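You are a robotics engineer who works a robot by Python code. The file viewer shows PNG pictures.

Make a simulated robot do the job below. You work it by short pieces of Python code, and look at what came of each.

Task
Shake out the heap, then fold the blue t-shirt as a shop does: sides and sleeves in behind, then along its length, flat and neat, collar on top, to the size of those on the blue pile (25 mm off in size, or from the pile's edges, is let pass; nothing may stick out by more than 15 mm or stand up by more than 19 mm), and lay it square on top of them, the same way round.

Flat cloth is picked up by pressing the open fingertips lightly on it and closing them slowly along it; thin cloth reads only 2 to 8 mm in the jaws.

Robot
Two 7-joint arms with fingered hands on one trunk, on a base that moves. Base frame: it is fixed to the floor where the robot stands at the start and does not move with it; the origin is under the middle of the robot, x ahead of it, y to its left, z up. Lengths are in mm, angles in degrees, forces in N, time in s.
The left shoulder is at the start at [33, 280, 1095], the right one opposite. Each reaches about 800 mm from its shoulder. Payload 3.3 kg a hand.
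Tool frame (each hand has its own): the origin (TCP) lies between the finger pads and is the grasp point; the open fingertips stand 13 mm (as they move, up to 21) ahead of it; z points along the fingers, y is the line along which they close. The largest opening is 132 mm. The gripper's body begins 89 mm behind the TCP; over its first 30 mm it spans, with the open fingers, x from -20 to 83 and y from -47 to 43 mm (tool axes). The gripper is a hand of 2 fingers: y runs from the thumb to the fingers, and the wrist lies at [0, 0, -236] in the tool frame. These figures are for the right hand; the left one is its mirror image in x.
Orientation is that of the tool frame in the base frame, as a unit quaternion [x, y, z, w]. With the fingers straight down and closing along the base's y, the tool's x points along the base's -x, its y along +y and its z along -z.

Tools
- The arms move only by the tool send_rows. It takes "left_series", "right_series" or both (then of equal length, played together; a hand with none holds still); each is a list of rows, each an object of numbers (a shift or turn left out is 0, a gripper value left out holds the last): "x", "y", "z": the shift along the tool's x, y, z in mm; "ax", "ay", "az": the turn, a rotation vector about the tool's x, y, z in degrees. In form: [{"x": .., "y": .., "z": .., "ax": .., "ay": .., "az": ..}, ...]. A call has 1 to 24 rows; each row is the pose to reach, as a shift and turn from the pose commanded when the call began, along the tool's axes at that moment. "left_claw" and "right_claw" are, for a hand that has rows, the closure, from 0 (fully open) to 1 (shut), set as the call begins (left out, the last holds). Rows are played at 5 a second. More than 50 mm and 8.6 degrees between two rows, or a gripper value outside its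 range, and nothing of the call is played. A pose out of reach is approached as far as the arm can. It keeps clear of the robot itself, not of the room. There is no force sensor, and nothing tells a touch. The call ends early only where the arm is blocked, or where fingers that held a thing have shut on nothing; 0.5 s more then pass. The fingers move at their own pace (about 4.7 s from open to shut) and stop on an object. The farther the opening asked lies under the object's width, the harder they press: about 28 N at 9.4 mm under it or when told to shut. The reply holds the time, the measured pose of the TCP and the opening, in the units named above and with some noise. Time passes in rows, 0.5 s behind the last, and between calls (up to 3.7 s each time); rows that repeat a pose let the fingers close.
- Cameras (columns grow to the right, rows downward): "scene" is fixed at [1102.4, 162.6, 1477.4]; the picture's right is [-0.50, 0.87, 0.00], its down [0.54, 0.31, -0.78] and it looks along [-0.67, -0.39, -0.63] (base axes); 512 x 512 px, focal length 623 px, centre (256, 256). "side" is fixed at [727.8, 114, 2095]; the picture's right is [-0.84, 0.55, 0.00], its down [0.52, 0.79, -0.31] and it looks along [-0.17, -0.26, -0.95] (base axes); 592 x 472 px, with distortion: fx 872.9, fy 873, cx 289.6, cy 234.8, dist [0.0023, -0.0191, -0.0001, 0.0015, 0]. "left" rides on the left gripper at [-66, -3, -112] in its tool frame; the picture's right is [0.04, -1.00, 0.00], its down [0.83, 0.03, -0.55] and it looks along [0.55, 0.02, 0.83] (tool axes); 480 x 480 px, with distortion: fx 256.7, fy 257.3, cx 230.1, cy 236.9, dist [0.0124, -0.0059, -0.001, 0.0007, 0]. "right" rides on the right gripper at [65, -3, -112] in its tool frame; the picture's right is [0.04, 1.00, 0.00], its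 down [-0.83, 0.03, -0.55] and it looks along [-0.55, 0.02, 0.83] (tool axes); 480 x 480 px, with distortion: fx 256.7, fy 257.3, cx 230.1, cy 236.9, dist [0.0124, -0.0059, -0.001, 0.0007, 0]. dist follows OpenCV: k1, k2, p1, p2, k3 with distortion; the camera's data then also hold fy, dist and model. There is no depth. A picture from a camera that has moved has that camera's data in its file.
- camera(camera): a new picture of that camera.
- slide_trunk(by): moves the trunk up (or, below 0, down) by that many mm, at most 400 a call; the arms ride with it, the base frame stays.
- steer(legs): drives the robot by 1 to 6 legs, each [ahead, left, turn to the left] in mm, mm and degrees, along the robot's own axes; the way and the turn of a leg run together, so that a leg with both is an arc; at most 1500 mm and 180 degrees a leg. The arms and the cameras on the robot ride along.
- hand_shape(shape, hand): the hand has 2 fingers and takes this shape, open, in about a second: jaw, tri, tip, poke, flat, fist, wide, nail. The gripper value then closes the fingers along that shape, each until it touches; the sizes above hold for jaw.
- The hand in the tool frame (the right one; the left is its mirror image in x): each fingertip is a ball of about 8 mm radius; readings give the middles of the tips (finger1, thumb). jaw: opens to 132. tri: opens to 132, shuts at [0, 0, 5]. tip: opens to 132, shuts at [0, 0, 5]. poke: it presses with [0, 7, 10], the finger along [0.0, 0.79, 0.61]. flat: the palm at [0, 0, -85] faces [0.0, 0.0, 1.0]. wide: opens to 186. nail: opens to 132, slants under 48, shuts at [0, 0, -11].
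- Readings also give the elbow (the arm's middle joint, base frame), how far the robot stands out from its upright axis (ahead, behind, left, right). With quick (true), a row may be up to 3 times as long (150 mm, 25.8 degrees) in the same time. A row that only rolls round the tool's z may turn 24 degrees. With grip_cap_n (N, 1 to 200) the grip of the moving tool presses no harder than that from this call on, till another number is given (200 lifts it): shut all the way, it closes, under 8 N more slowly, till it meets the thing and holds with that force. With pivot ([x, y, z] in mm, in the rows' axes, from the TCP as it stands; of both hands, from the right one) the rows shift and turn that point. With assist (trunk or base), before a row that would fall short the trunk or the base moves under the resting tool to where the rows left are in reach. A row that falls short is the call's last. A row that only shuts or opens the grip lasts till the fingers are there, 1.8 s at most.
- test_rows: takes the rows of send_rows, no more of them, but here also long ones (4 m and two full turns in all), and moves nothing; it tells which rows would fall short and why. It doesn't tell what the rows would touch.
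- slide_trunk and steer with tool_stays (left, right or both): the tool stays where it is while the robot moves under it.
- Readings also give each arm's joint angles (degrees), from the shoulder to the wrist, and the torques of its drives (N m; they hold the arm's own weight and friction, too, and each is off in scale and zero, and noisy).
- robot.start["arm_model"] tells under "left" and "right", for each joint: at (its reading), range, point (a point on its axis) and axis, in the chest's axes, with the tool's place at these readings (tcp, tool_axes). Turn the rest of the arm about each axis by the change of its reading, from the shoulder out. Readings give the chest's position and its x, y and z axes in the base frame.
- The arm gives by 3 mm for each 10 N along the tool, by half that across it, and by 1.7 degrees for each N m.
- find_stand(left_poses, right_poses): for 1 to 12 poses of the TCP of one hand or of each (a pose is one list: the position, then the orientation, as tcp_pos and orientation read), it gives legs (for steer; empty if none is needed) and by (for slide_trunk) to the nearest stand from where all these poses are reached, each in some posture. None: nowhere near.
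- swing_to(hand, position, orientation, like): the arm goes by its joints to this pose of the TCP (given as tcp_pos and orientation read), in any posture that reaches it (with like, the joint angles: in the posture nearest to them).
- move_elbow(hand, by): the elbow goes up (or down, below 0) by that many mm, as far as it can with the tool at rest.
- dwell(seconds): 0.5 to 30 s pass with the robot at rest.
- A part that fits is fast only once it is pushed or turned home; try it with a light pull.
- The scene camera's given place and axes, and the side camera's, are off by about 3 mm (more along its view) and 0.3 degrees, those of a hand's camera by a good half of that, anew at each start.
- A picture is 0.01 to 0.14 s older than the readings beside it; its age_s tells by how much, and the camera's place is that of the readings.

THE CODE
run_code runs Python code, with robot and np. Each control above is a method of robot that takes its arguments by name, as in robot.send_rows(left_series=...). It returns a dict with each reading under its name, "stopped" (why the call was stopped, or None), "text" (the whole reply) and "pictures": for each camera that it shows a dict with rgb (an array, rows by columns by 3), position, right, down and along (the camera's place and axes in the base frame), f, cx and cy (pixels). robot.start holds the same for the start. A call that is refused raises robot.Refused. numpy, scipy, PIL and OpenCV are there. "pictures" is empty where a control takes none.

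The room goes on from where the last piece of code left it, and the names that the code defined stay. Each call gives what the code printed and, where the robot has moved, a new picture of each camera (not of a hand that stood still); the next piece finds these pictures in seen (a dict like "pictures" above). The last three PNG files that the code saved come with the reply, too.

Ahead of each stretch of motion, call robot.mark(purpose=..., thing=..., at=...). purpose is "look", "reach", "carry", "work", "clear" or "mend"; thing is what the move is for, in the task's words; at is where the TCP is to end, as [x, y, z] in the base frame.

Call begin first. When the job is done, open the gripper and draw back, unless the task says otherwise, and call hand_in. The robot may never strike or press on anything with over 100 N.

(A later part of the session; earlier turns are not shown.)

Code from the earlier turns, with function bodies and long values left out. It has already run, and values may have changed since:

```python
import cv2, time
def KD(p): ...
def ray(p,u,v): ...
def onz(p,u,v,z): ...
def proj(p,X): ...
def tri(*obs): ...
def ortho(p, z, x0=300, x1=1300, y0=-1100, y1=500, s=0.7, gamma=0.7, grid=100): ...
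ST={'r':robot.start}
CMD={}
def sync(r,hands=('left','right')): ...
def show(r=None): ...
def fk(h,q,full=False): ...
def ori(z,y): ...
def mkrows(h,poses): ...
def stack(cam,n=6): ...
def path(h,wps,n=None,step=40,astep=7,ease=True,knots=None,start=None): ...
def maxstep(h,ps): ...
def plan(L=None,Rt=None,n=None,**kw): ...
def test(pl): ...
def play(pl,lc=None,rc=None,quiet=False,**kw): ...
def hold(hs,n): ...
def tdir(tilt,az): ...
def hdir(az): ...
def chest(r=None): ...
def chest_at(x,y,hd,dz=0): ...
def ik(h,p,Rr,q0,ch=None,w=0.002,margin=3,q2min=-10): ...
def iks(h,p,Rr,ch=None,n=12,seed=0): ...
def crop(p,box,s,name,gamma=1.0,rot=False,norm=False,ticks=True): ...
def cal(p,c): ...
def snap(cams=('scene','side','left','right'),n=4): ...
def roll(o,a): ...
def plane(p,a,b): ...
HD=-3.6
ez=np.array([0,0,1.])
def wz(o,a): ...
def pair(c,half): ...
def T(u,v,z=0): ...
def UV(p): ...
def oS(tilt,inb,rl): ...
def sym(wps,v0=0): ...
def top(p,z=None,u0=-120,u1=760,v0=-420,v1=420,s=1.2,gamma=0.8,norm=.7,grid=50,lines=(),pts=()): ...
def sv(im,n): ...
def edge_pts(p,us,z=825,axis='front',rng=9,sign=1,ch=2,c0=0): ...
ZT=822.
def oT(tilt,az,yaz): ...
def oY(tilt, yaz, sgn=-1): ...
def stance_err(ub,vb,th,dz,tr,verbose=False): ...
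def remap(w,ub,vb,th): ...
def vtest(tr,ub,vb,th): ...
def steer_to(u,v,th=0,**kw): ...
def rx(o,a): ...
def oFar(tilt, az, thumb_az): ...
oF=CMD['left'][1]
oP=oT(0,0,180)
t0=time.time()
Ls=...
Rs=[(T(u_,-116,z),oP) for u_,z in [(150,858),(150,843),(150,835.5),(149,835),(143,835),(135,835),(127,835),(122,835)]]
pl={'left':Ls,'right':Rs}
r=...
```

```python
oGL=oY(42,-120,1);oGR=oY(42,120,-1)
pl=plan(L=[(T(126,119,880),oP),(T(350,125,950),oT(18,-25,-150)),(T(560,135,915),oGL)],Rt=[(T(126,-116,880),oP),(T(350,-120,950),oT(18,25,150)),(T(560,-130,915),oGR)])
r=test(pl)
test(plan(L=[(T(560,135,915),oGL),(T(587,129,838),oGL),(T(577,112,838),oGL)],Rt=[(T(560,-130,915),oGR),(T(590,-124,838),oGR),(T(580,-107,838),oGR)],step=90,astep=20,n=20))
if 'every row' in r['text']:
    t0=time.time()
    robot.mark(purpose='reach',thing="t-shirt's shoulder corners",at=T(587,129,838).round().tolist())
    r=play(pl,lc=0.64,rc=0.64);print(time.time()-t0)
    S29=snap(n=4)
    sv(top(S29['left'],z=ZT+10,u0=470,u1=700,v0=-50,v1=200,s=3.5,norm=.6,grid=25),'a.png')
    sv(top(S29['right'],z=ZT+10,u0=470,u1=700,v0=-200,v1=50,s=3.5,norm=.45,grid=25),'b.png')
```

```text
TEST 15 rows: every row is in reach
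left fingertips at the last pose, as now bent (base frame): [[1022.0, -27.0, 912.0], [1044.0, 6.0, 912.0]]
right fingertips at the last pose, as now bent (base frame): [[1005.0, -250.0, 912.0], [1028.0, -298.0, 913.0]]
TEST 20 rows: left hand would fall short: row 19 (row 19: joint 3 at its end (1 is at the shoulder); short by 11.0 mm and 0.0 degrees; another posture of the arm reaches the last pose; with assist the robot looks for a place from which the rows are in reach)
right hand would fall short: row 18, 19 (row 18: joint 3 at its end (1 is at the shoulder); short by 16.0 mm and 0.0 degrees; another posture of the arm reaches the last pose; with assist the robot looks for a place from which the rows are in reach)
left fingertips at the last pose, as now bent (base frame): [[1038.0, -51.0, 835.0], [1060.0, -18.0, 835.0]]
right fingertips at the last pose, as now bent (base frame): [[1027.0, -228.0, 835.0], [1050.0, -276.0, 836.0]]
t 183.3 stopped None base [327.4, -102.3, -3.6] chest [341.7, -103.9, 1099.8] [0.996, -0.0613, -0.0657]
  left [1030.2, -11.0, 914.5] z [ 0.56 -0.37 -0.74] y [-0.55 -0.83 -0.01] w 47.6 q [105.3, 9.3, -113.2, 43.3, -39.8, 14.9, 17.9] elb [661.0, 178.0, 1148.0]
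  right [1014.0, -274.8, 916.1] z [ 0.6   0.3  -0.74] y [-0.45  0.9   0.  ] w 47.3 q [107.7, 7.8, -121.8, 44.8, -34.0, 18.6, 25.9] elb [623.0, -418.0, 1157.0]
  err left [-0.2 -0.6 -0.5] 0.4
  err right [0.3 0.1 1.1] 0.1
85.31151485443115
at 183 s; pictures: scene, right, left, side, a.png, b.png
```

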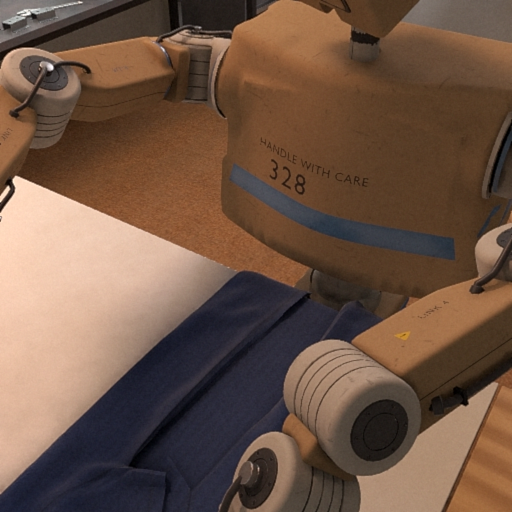

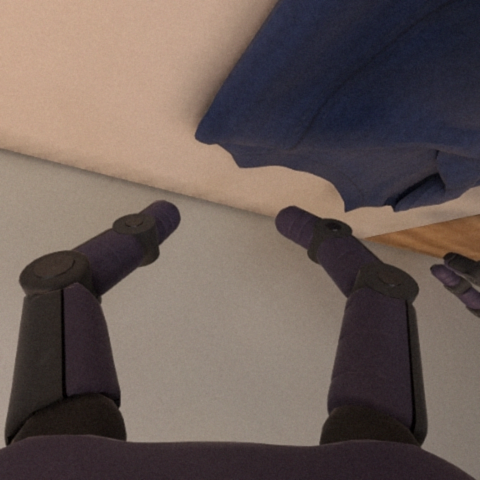

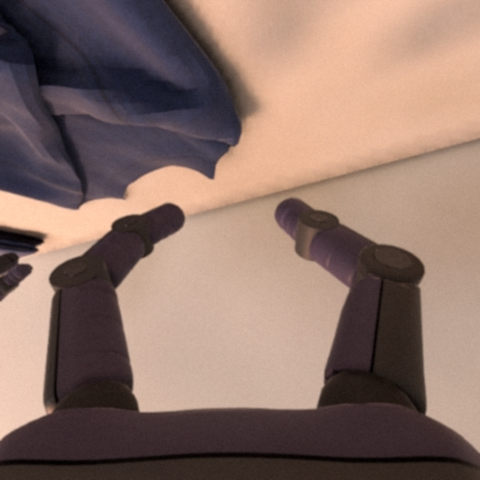

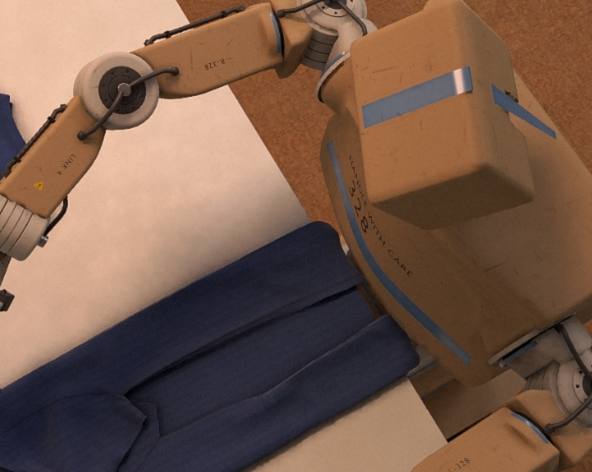

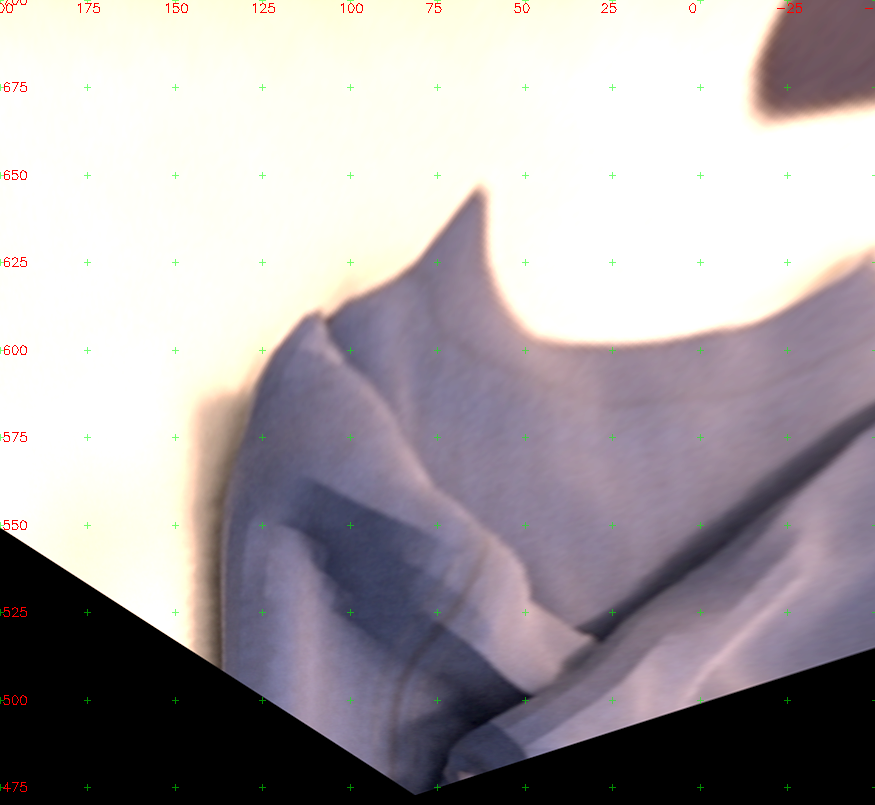

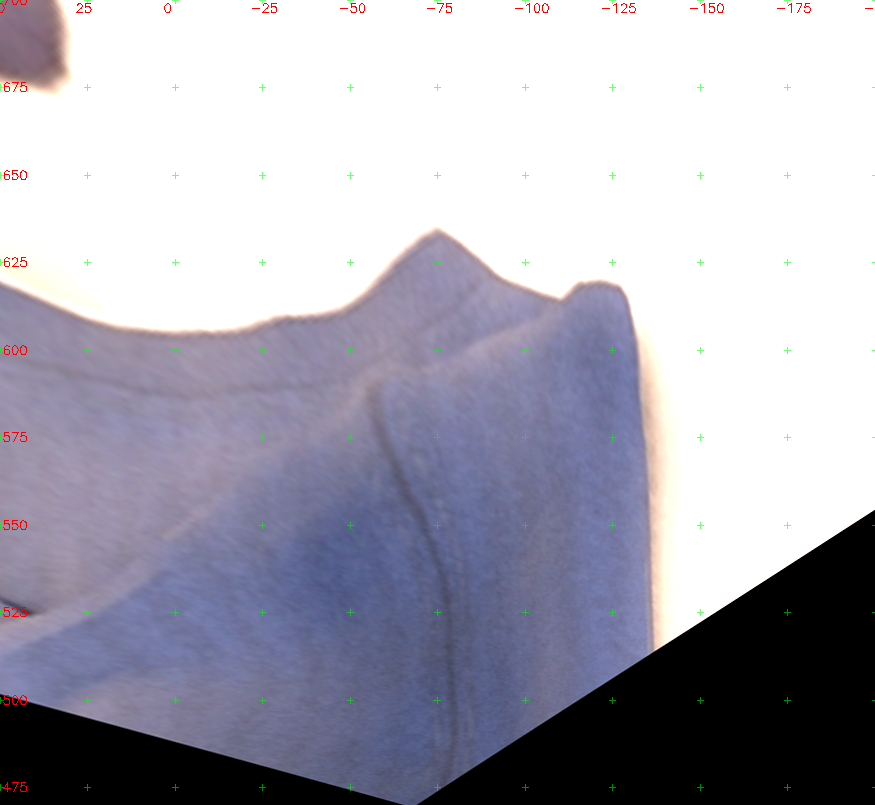

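```python
lf,rt=S29['left'],S29['right']
crop(lf,(0,40,280,230),3.6,'a.png',0.8,rot=True,norm=.6)
crop(rt,(180,40,480,230),3.4,'b.png',0.75,rot=True,norm=.42)
for nm,a,b in [('L tip',(213,179),(346,212)),('R tip',(123,198),(240,167)),('L corner',(235,146),(396,211)),('R corner',(77,208),(199,140)),('neck mid',(170,165),(295,168))]:
    X=tri((lf,*a),(rt,*b));print(nm,X[1],UV(X[0]).round())
for tilt,az in [(42,30),(45,30),(45,25),(45,20)]:
    print(tilt,az,[ (round(e,1),q.round()) for q,e in [ik('left',T(566,112,838),oY(tilt,-90-az,1),ST['r']['left_joint angles']),ik('right',T(578,-112,838),oY(tilt,90+az,-1),ST['r']['right_joint angles'])]])
```

```text
L tip [1.1, 1.1] [630.  76. 844.]
R tip [2.3, 2.3] [642. -69. 824.]
L corner [0.3, 0.3] [595. 119. 845.]
R corner [1.4, 1.4] [ 616. -124.  832.]
neck mid [1.0, 1.0] [643.   8. 801.]
42 30 [(np.float64(0.0), array([  94.,    0., -119.,   28.,  -32.,   18.,   18.])), (np.float64(0.0), array([  93.,   -6., -140.,   18.,  -17.,   31.,   37.]))]
45 30 [(np.float64(0.0), array([  94.,    5., -114.,   37.,  -29.,   11.,   17.])), (np.float64(0.0), array([  94.,    0., -126.,   28.,  -23.,   20.,   25.]))]
45 25 [(np.float64(0.0), array([  94.,    5., -113.,   40.,  -31.,    5.,   21.])), (np.float64(0.0), array([  95.,    0., -124.,   32.,  -26.,   13.,   28.]))]
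45 20 [(np.float64(0.0), array([  95.,    4., -113.,   41.,  -34.,   -1.,   26.])), (np.float64(0.0), array([  95.,   -1., -123.,   33.,  -29.,    8.,   32.]))]
at 183 s; pictures: a.png, b.png
```

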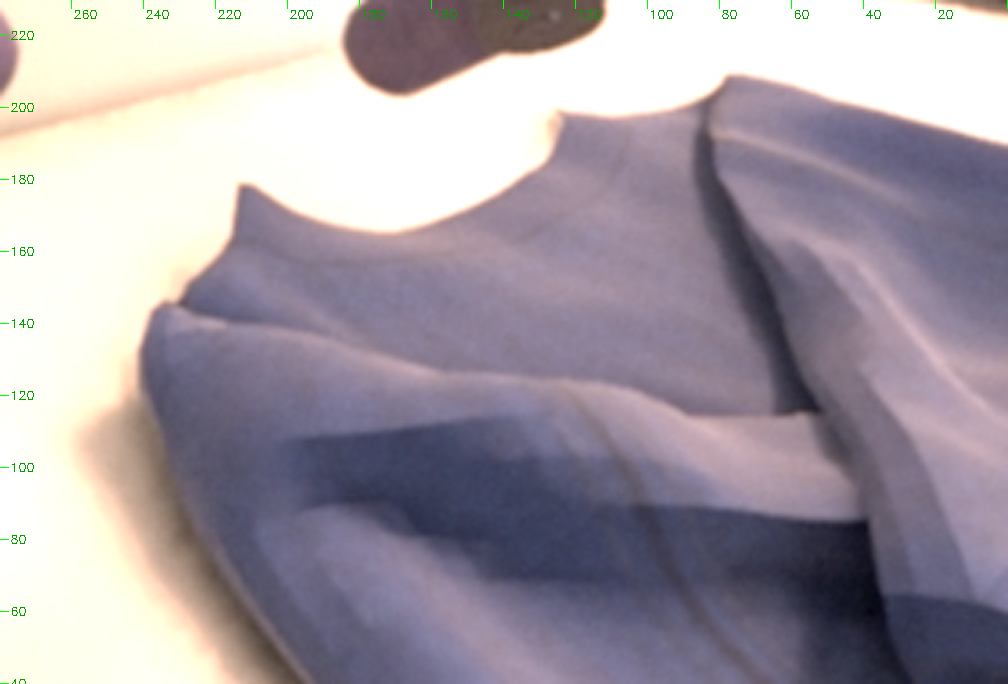

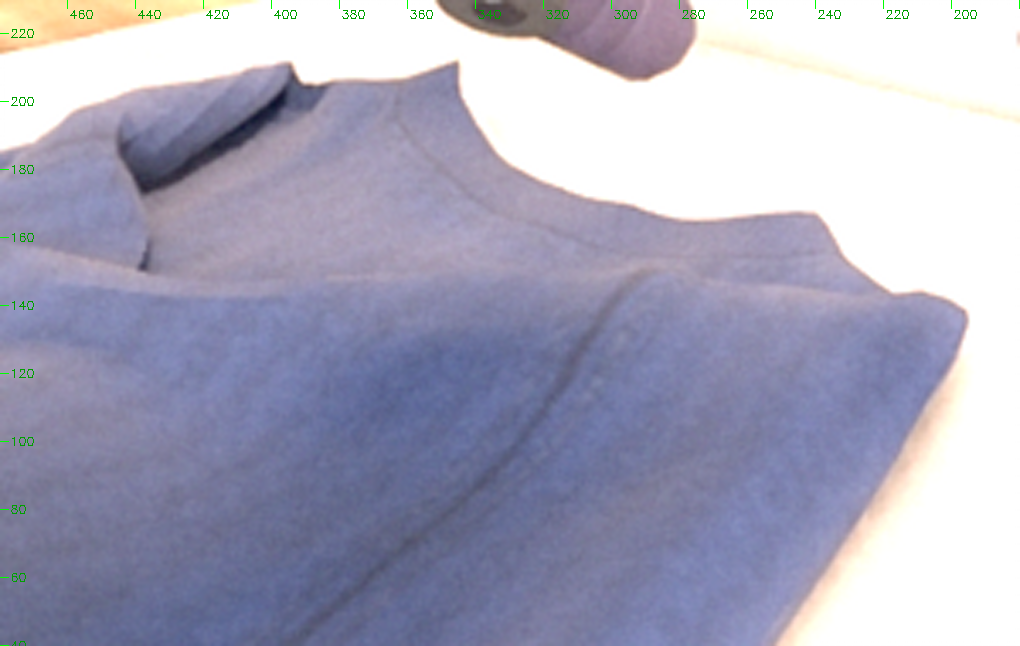

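```python
oGL=rx(oY(45,-115,1),-2.3);oGR=rx(oY(45,115,-1),-2.3)
cL=T(560,102,834.5)-oGL.apply([0,32,5]);cR=T(580,-100,834.5)-oGR.apply([0,32,5])
for c,o in ((cL,oGL),(cR,oGR)): print(UV(c).round(1),[UV(c+o.apply([0,s*32,5])).round(1) for s in (1,-1)])
pl=plan(L=[(cL+ez*32,oGL),(cL,oGL)],Rt=[(cR+ez*32,oGR),(cR,oGR)],step=18)
fr=[.13,.27,.4,.53,.67,.8,.93,1,1]
plc={'left':[(cL+oGL.apply([0,19*f,0])+ez*.5*f,oGL) for f in fr],'right':[(cR+oGR.apply([0,19*f,0])+ez*.5*f,oGR) for f in fr]}
r=test({h:pl[h]+plc[h] for h in pl})
if 'every row' in r['text']:
    t0=time.time();r=play(pl);print(r['left_fingertips'],r['right_fingertips'],time.time()-t0)
```

```text
[571.2 132.3 837.1] [array([560. , 102. , 834.5]), array([588.7, 159.2, 832.7])]
[ 591.2 -130.3  837.1] [array([ 580. , -100. ,  834.5]), array([ 608.7, -157.2,  832.7])]
TEST 16 rows: every row is in reach
left fingertips at the last pose, as now bent (base frame): [[1019.0, -59.0, 835.0], [1051.0, -5.0, 834.0]]
right fingertips at the last pose, as now bent (base frame): [[1028.0, -229.0, 836.0], [1053.0, -288.0, 835.0]]
t 185.3 stopped None base [327.4, -102.3, -3.6] chest [341.8, -103.8, 1098.9] [0.9959, -0.0613, -0.0661]
  left [1041.5, -14.5, 836.6] z [ 0.6  -0.37 -0.71] y [-0.51 -0.86  0.03] w 47.8 q [94.2, 8.0, -112.4, 38.7, -30.5, 9.4, 17.7] elb [665.0, 172.0, 1092.0]
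  right [1048.0, -276.5, 837.2] z [ 0.64  0.3  -0.71] y [-0.4   0.92  0.03] w 47.3 q [89.9, -4.9, -138.6, 12.6, -15.5, 30.8, 37.3] elb [627.0, -359.0, 1060.0]
  err left [ 0.1 -0.6 -0.5] 0.3
  err right [3.1 0.6 0.1] 0.4
[[-0.2, 31.9, 4.9], [0.0, -32.3, 5.3]] [[-0.2, 31.7, 5.6], [0.6, -31.7, 4.1]] 36.615100383758545
at 186 s; pictures: scene, right, left, side
```

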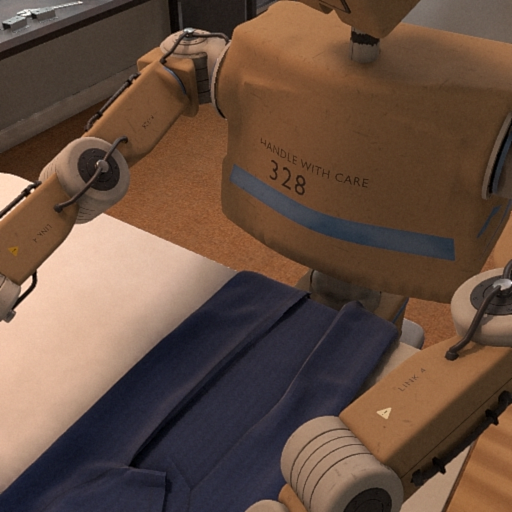

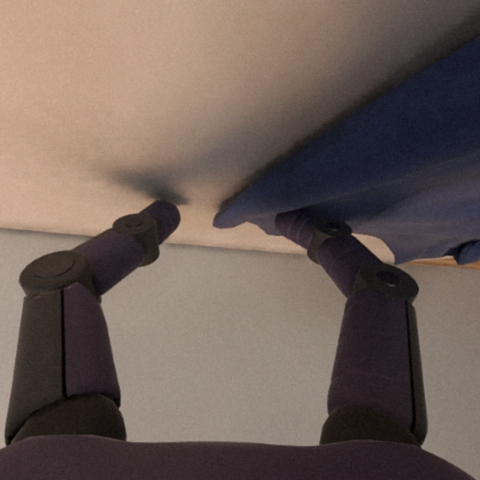

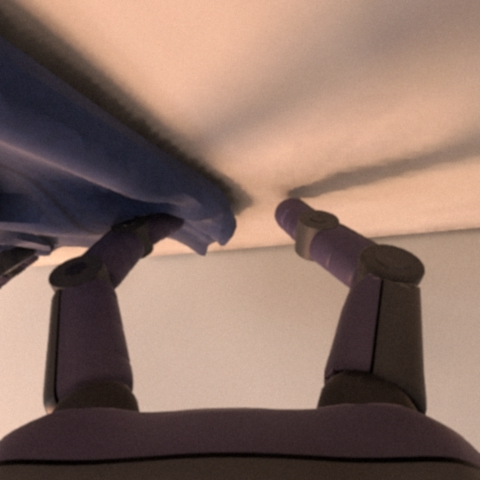

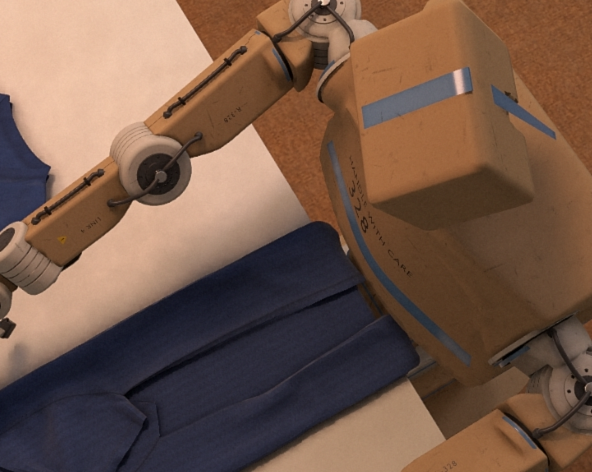

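```python
t0=time.time();r=play(plc,lc=1,rc=1);print(r['left_fingertips'],r['right_fingertips'],time.time()-t0)
S30=snap(('left','right'),3)
crop(S30['left'],(100,110,340,290),3.6,'a.png',0.75,rot=True,norm=.5)
crop(S30['right'],(140,110,400,290),3.6,'b.png',0.7,rot=True,norm=.4)
print(UV(r['left_tcp_pos']),UV(r['right_tcp_pos']))
```

```text
t 188.7 stopped None base [327.4, -102.3, -3.6] chest [341.7, -103.8, 1098.9] [0.9959, -0.0613, -0.066]
  left [1031.1, -30.3, 837.7] z [ 0.6  -0.37 -0.71] y [-0.51 -0.86  0.03] w 0.0 q [94.8, 8.6, -111.0, 44.0, -31.6, 5.1, 19.3] elb [665.0, 174.0, 1096.0]
  right [1039.4, -258.9, 838.7] z [ 0.64  0.3  -0.71] y [-0.4   0.92  0.03] w 0.0 q [93.9, -1.2, -126.8, 26.1, -23.3, 19.6, 29.0] elb [630.0, -374.0, 1084.0]
  err left [-0.7 -0.  -0.5] 0.2
  err right [2.  0.8 0.5] 0.4
[[-0.6, 10.3, 6.6], [0.0, -7.1, 5.8]] [[-0.4, 13.4, 5.4], [0.2, -3.4, 6.4]] 93.35375237464905
[561.97458001 115.2140244  837.7       ] [ 584.61211462 -112.41372441  838.7       ]
at 189 s; pictures: scene, right, left, side, a.png, b.png
```

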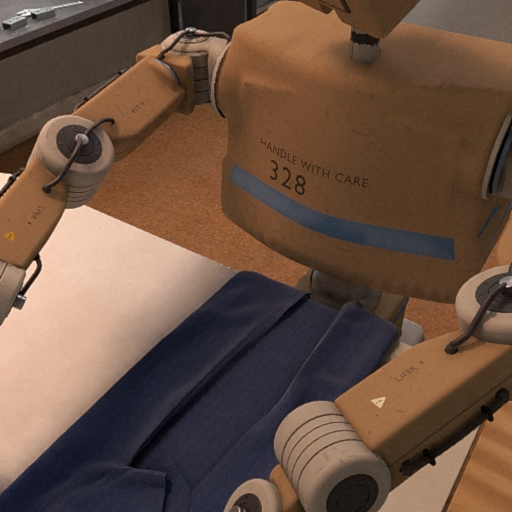

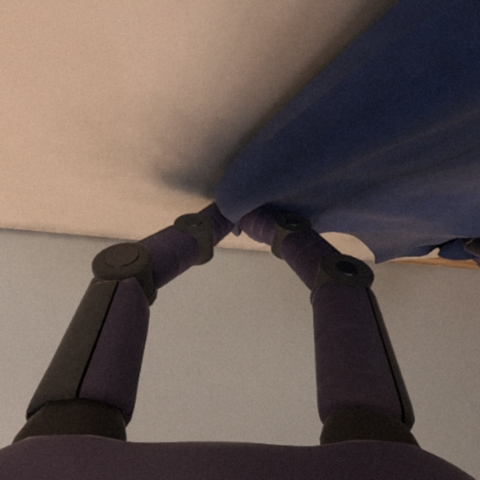

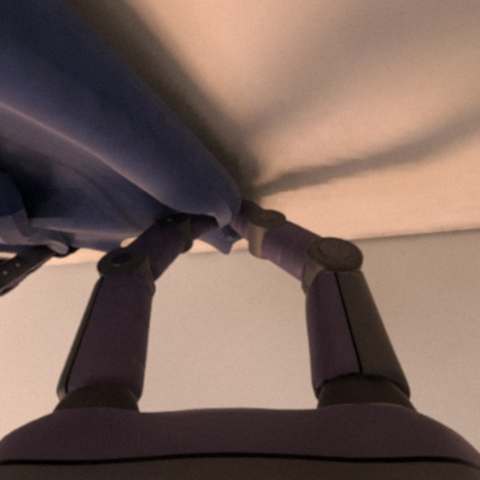

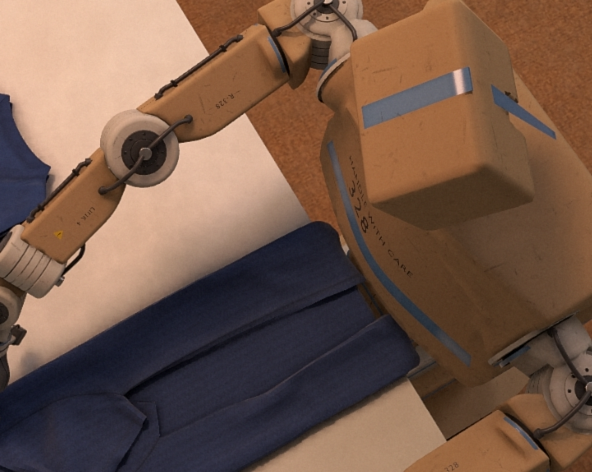

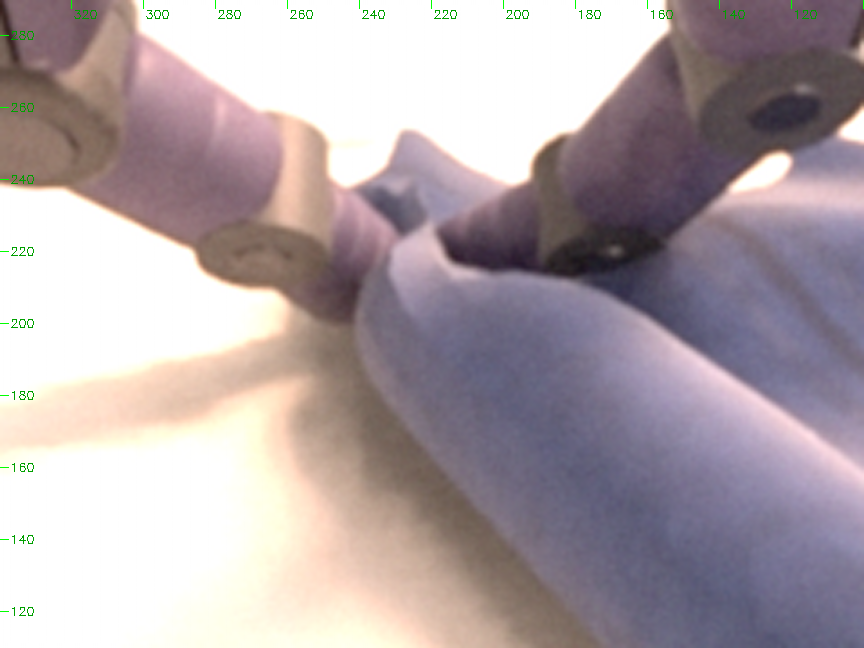

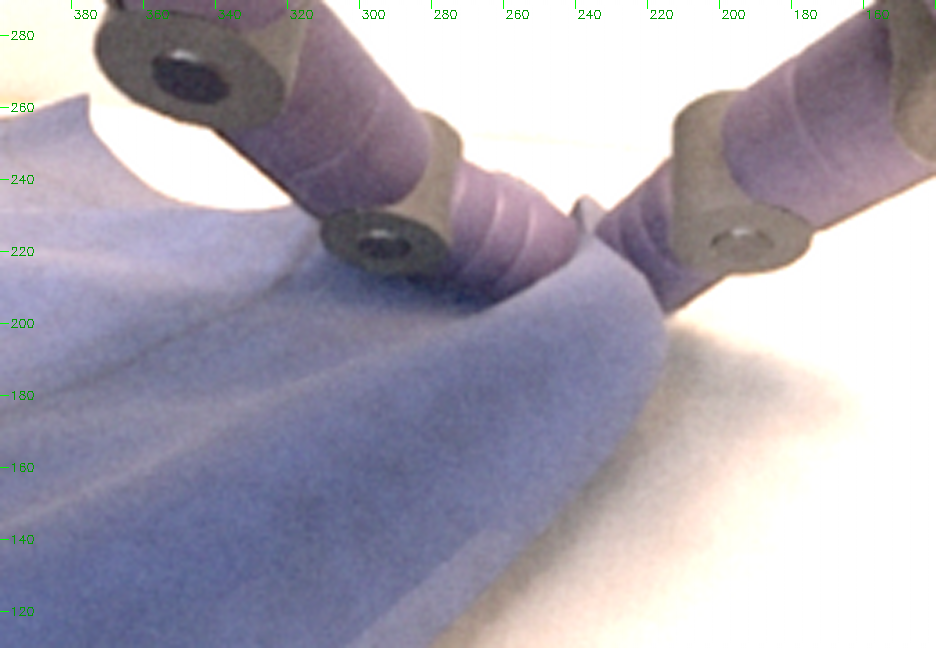

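```python
def oM(tilt,az,yaz):  # left hand as given, right hand mirrored
    return ori(tdir(tilt,HD+az),hdir(HD+yaz)),ori(tdir(tilt,HD-az),hdir(HD-yaz))
def two(ws):
    L=[];Rr=[]
    for u_,du,hv,z,os_ in ws:
        L.append((T(u_-du,3+hv,z),os_[0]));Rr.append((T(u_+du,3-hv,z),os_[1]))
    return dict(L=L,Rt=Rr)
up=[(545,11,113,885,oM(47,-32,-122)),(430,8,114,990,oM(52,-52,-148)),(292,0,115,1105,oM(55,-72,-175))]
down=[(190,-3,115,1040,oM(50,-92,165)),(80,-6,115,945,oM(43,-112,143)),(2,-7,115,870,oM(36,-128,126))]
pU=plan(**two(up),step=36);r=test(pU)
d=two([up[-1]]+down)
for ub in (-300,-330,-360): vtest({'left':d['L'],'right':d['Rt']},ub,0,0)
```

```text
TEST 14 rows: every row is in reach
left fingertips at the last pose, as now bent (base frame): [[752.0, -18.0, 1099.0], [769.0, -15.0, 1102.0]]
right fingertips at the last pose, as now bent (base frame): [[737.0, -232.0, 1101.0], [753.0, -237.0, 1102.0]]
(-300, 0, 0) every row is in reach

(-330, 0, 0) every row is in reach

(-360, 0, 0) left hand would fall short: row 1 (row 1: the arm is stretched; short by 31.0 mm and 6.0 degrees; another posture of the arm reaches the last pose; with assist the robot looks for a place from which the rows are in reach)
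right hand would fall short: row 1 (row 1: the arm is stretched; short by 34.0 mm and 6.0 degrees; another posture of the arm reaches the last pose; with assist the robot looks for a place from which the rows are in reach)
at 189 s; pictures: scene, side
```

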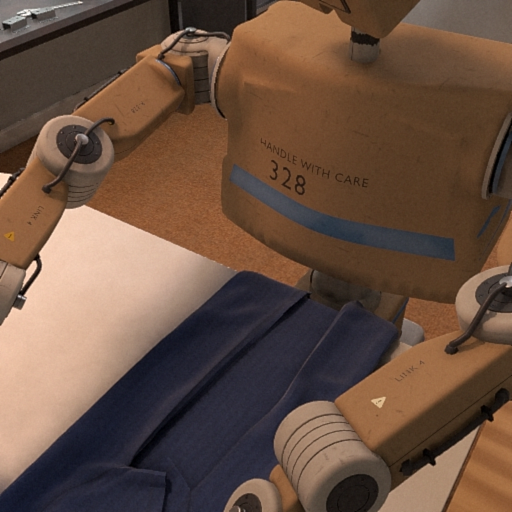

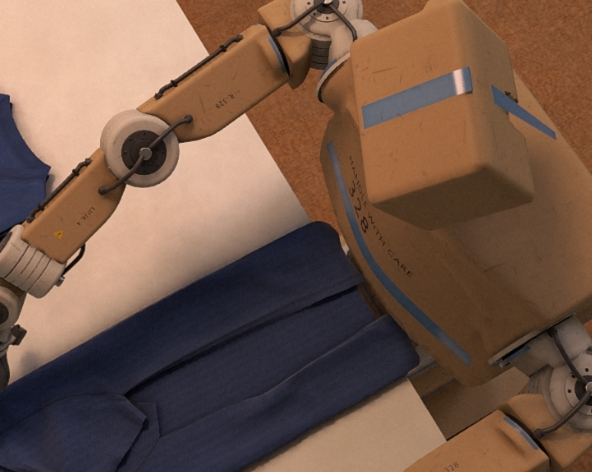

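```python
def two(ws,v0=3):
    L=[];Rr=[]
    for u_,du,hv,z,dz,os_ in ws:
        L.append((T(u_-du,v0+hv,z-dz),os_[0]));Rr.append((T(u_+du,v0-hv,z+dz),os_[1]))
    return dict(L=L,Rt=Rr)
up=[(545,10,113,885,1,oM(47,-32,-122)),(430,6,114,990,6,oM(52,-52,-148)),(288,0,115,1104,10,oM(55,-72,-175))]
pU=plan(**two(up),step=34);r=test(pU)
if 'every row' in r['text']:
    t0=time.time()
    robot.mark(purpose='work',thing="fold the t-shirt along its length",at=T(9,118,870).round().tolist())
    r=play(pU);print(r['left_fingertips'],r['right_fingertips'],time.time()-t0)
```

```text
TEST 14 rows: every row is in reach
left fingertips at the last pose, as now bent (base frame): [[748.0, -18.0, 1088.0], [765.0, -14.0, 1091.0]]
right fingertips at the last pose, as now bent (base frame): [[733.0, -232.0, 1110.0], [749.0, -237.0, 1111.0]]
t 192.8 stopped None base [327.4, -102.3, -3.6] chest [339.9, -103.8, 1099.1] [0.9961, -0.0613, -0.0643]
  left [757.2, -10.6, 1093.5] z [ 0.2  -0.79 -0.58] y [-0.98 -0.17 -0.1 ] w 0.0 q [130.9, 53.1, -101.2, 111.5, -37.6, 29.6, 6.5] elb [546.0, 381.0, 1214.0]
  right [743.5, -240.1, 1114.3] z [ 0.3   0.76 -0.57] y [-0.95  0.29 -0.11] w 0.0 q [138.1, 50.5, -108.3, 109.8, -32.2, 32.0, 10.5] elb [478.0, -601.0, 1237.0]
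  err left [-0.6 -0.3 -0.5] 0.2
  err right [ 0.1 -0.2  0.3] 0.2
[[-0.4, 9.9, 7.0], [-0.4, -6.2, 5.4]] [[-0.1, 14.3, 7.3], [0.1, -2.9, 4.9]] 181.79134106636047
at 193 s; pictures: scene, right, left, side
```

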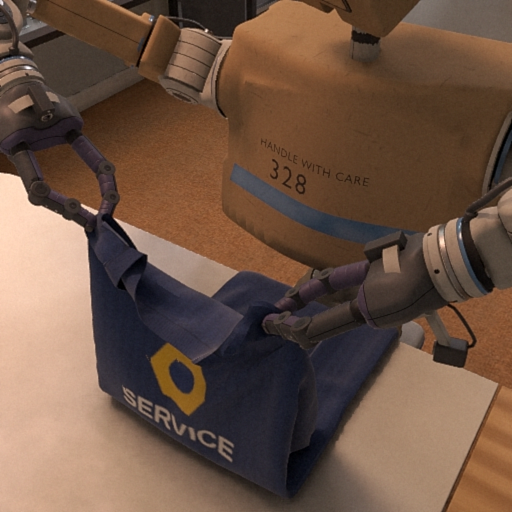

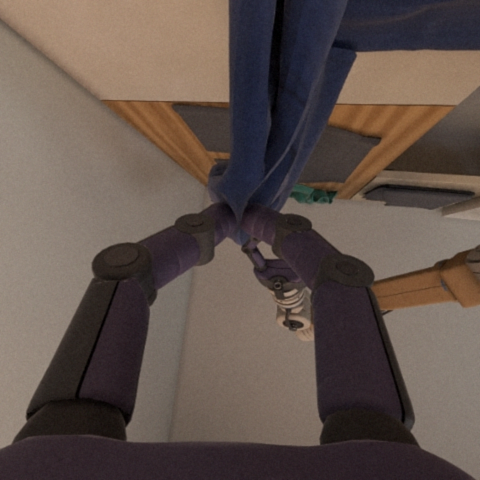

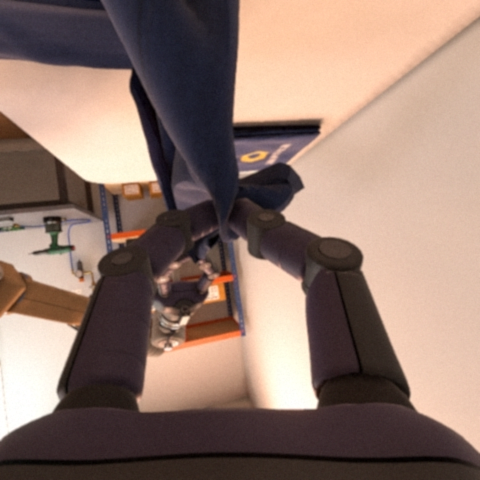

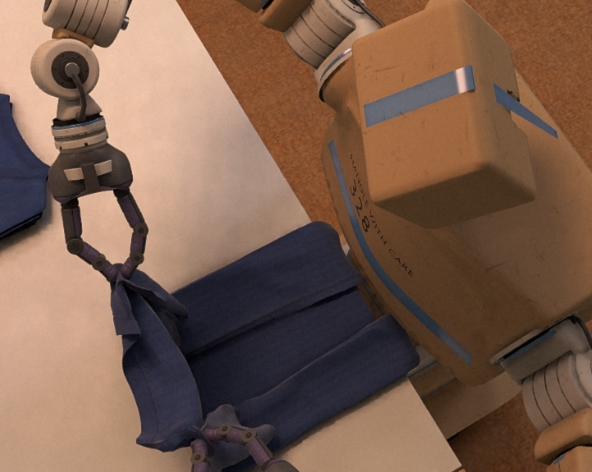

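```python
S31=snap(n=3)
crop(S31['scene'],(70,190,420,510),3,'a.png',0.8,norm=.5)
crop(S31['side'],(90,230,310,472),4,'b.png',0.8,norm=.5)
crop(S31['right'],(180,0,400,280),3,'c.png',0.8,rot=True,norm=.45)
```

```text
at 198 s; pictures: a.png, b.png, c.png
```

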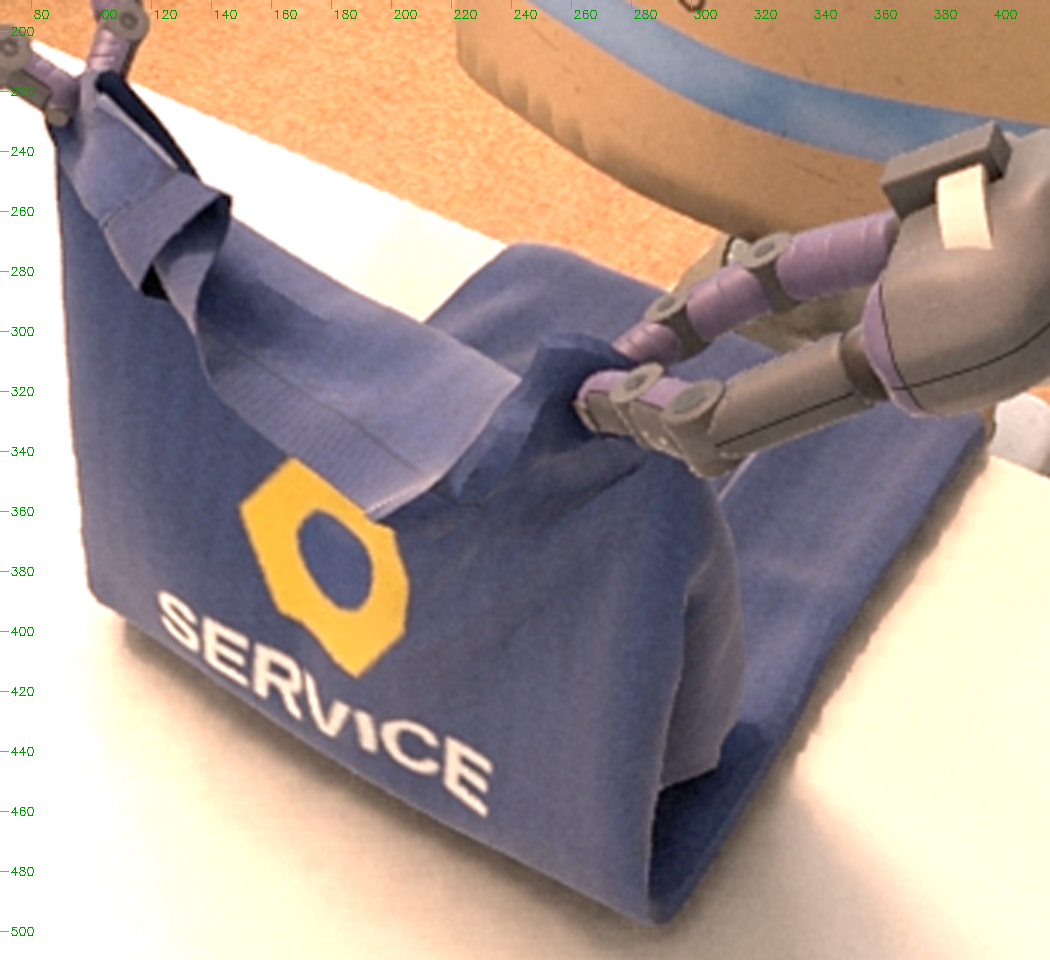

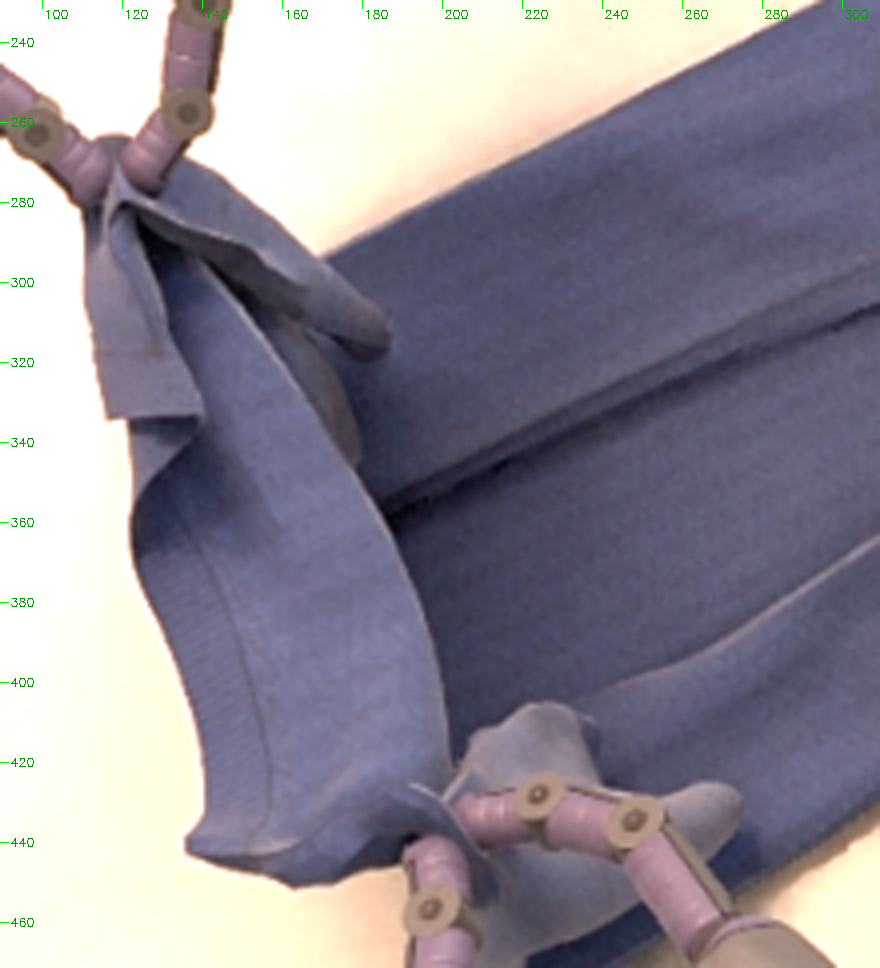

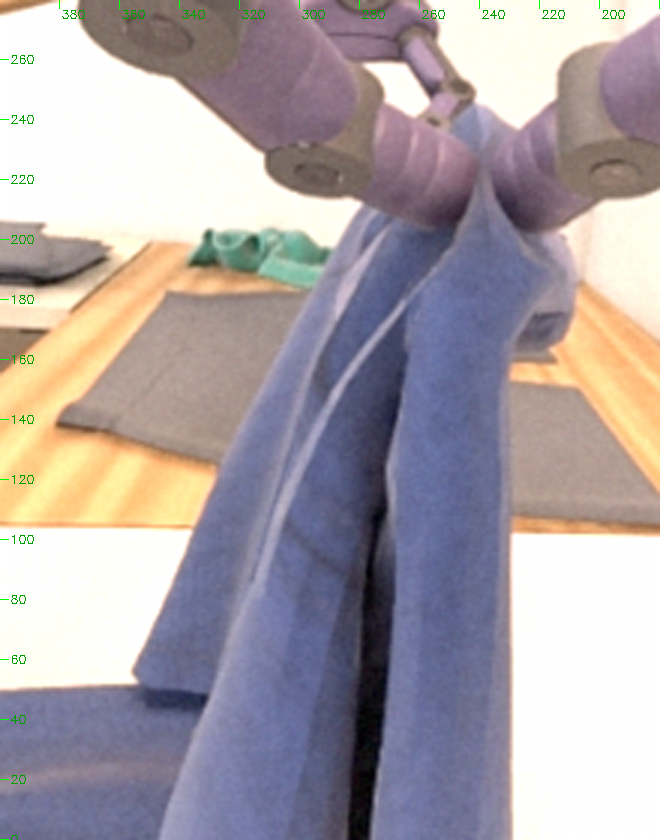

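```python
sc,sd=S31['scene'],S31['side']
for nm,a,b in [('L pleat',(317,433),(274,430)),('L ctip',(192,362),(136,441)),('R ctip',(146,256),(139,333)),('foldL',(287,497),None)]:
    if b: X=tri((sc,*a),(sd,*b));print(nm,X[1],UV(X[0]).round())
    else: print(nm,UV(onz(sc,*a,826)).round(),UV(onz(sc,101,390,840)).round())
t0=time.time()
r=steer_to(-320,0,0,tool_stays='both');show();print(UV(r['left_tcp_pos']),UV(r['right_tcp_pos']),time.time()-t0)
```

```text
L pleat [3.8, 3.8] [205. 118. 830.]
L ctip [0.2, 0.2] [ 358.   71. 1074.]
R ctip [0.6, 0.6] [ 297.  -31. 1102.]
foldL [294. 134. 826.] [ 307. -137.  840.]
leg [-184.2    0.8    0. ]
base uv [-325.   -2.] 0.0
t 202.4 stopped None base [138.6, -91.9, -3.6] chest [158.7, -91.8, 1099.3] [0.996, -0.0613, -0.0657]
  left [759.9, -10.8, 1094.0] z [ 0.2  -0.79 -0.58] y [-0.98 -0.17 -0.11] w 0.0 q [120.4, 19.4, -115.8, 43.8, -30.4, 60.3, -10.8] elb [452.0, 244.0, 1217.0]
  right [745.5, -240.0, 1114.6] z [ 0.3   0.76 -0.57] y [-0.95  0.29 -0.11] w 0.0 q [122.5, 18.0, -118.6, 42.3, -25.7, 62.6, -5.3] elb [407.0, -454.0, 1226.0]
[ 290.08531613  117.64675671 1094.        ] [ 290.10531832 -112.00515293 1114.6       ] 188.41026663780212
at 203 s; pictures: scene, side
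```

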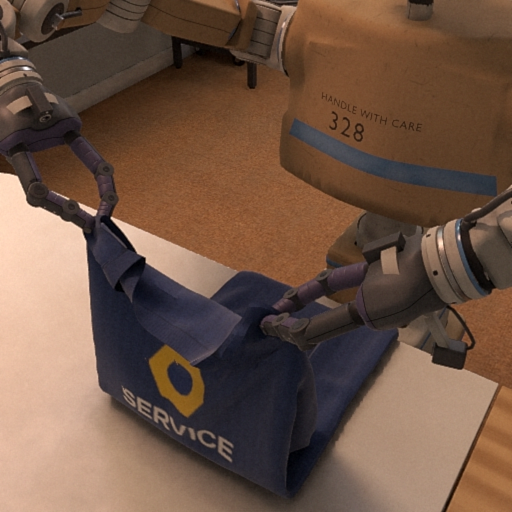

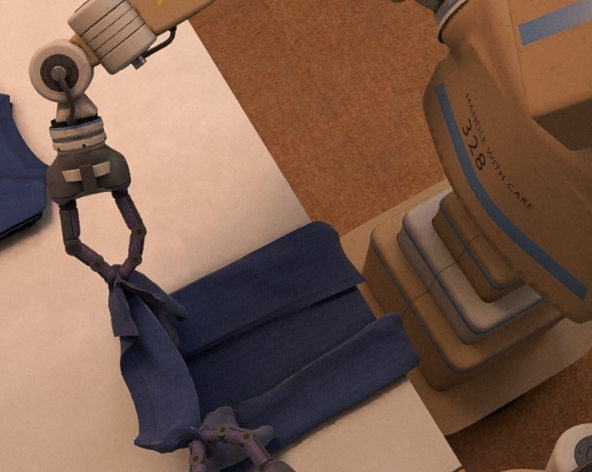

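```python
down=[(195,-3,116,1038,7,oM(52,-92,163)),(95,-6,117,948,3,oM(47,-112,140)),(28,-7,117,880,0,oM(42,-126,122))]
pD=plan(**two(down),step=32);r=test(pD)
if 'every row' in r['text']:
    t0=time.time()
    r=play(pD);print(r['left_fingertips'],r['right_fingertips'],time.time()-t0)
    S32=snap(n=2)
    crop(S32['scene'],(70,190,440,512),3,'a.png',0.8,norm=.5)
    sv(top(S32['side'],z=ZT+25,u0=-100,u1=380,v0=-220,v1=220,s=2,norm=.5,lines=(136,-133)),'b.png')
```

```text
TEST 14 rows: every row is in reach
left fingertips at the last pose, as now bent (base frame): [[495.0, 12.0, 872.0], [506.0, 0.0, 877.0]]
right fingertips at the last pose, as now bent (base frame): [[464.0, -231.0, 871.0], [476.0, -221.0, 876.0]]
t 208.4 stopped None base [138.7, -91.9, -3.6] chest [158.0, -91.7, 1098.9] [0.996, -0.0613, -0.0652]
  left [504.3, 7.6, 879.3] z [-0.43 -0.51 -0.74] y [-0.6   0.78 -0.19] w 0.0 q [118.2, 28.9, -129.0, 94.7, -30.9, 53.7, -60.2] elb [446.0, 293.0, 1194.0]
  right [476.1, -225.3, 879.4] z [-0.36  0.57 -0.74] y [-0.7  -0.69 -0.19] w 0.0 q [118.7, 30.0, -128.2, 99.2, -30.0, 50.5, -57.2] elb [393.0, -514.0, 1195.0]
  err left [-1.2  0.  -0.7] 0.2
  err right [-0.7 -0.2 -0.6] 0.4
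[[-0.1, 10.9, 7.3], [-0.4, -6.2, 5.4]] [[-0.1, 14.3, 7.3], [-0.3, -2.0, 4.0]] 94.96264791488647
at 215 s; pictures: scene, right, left, side, a.png, b.png
```

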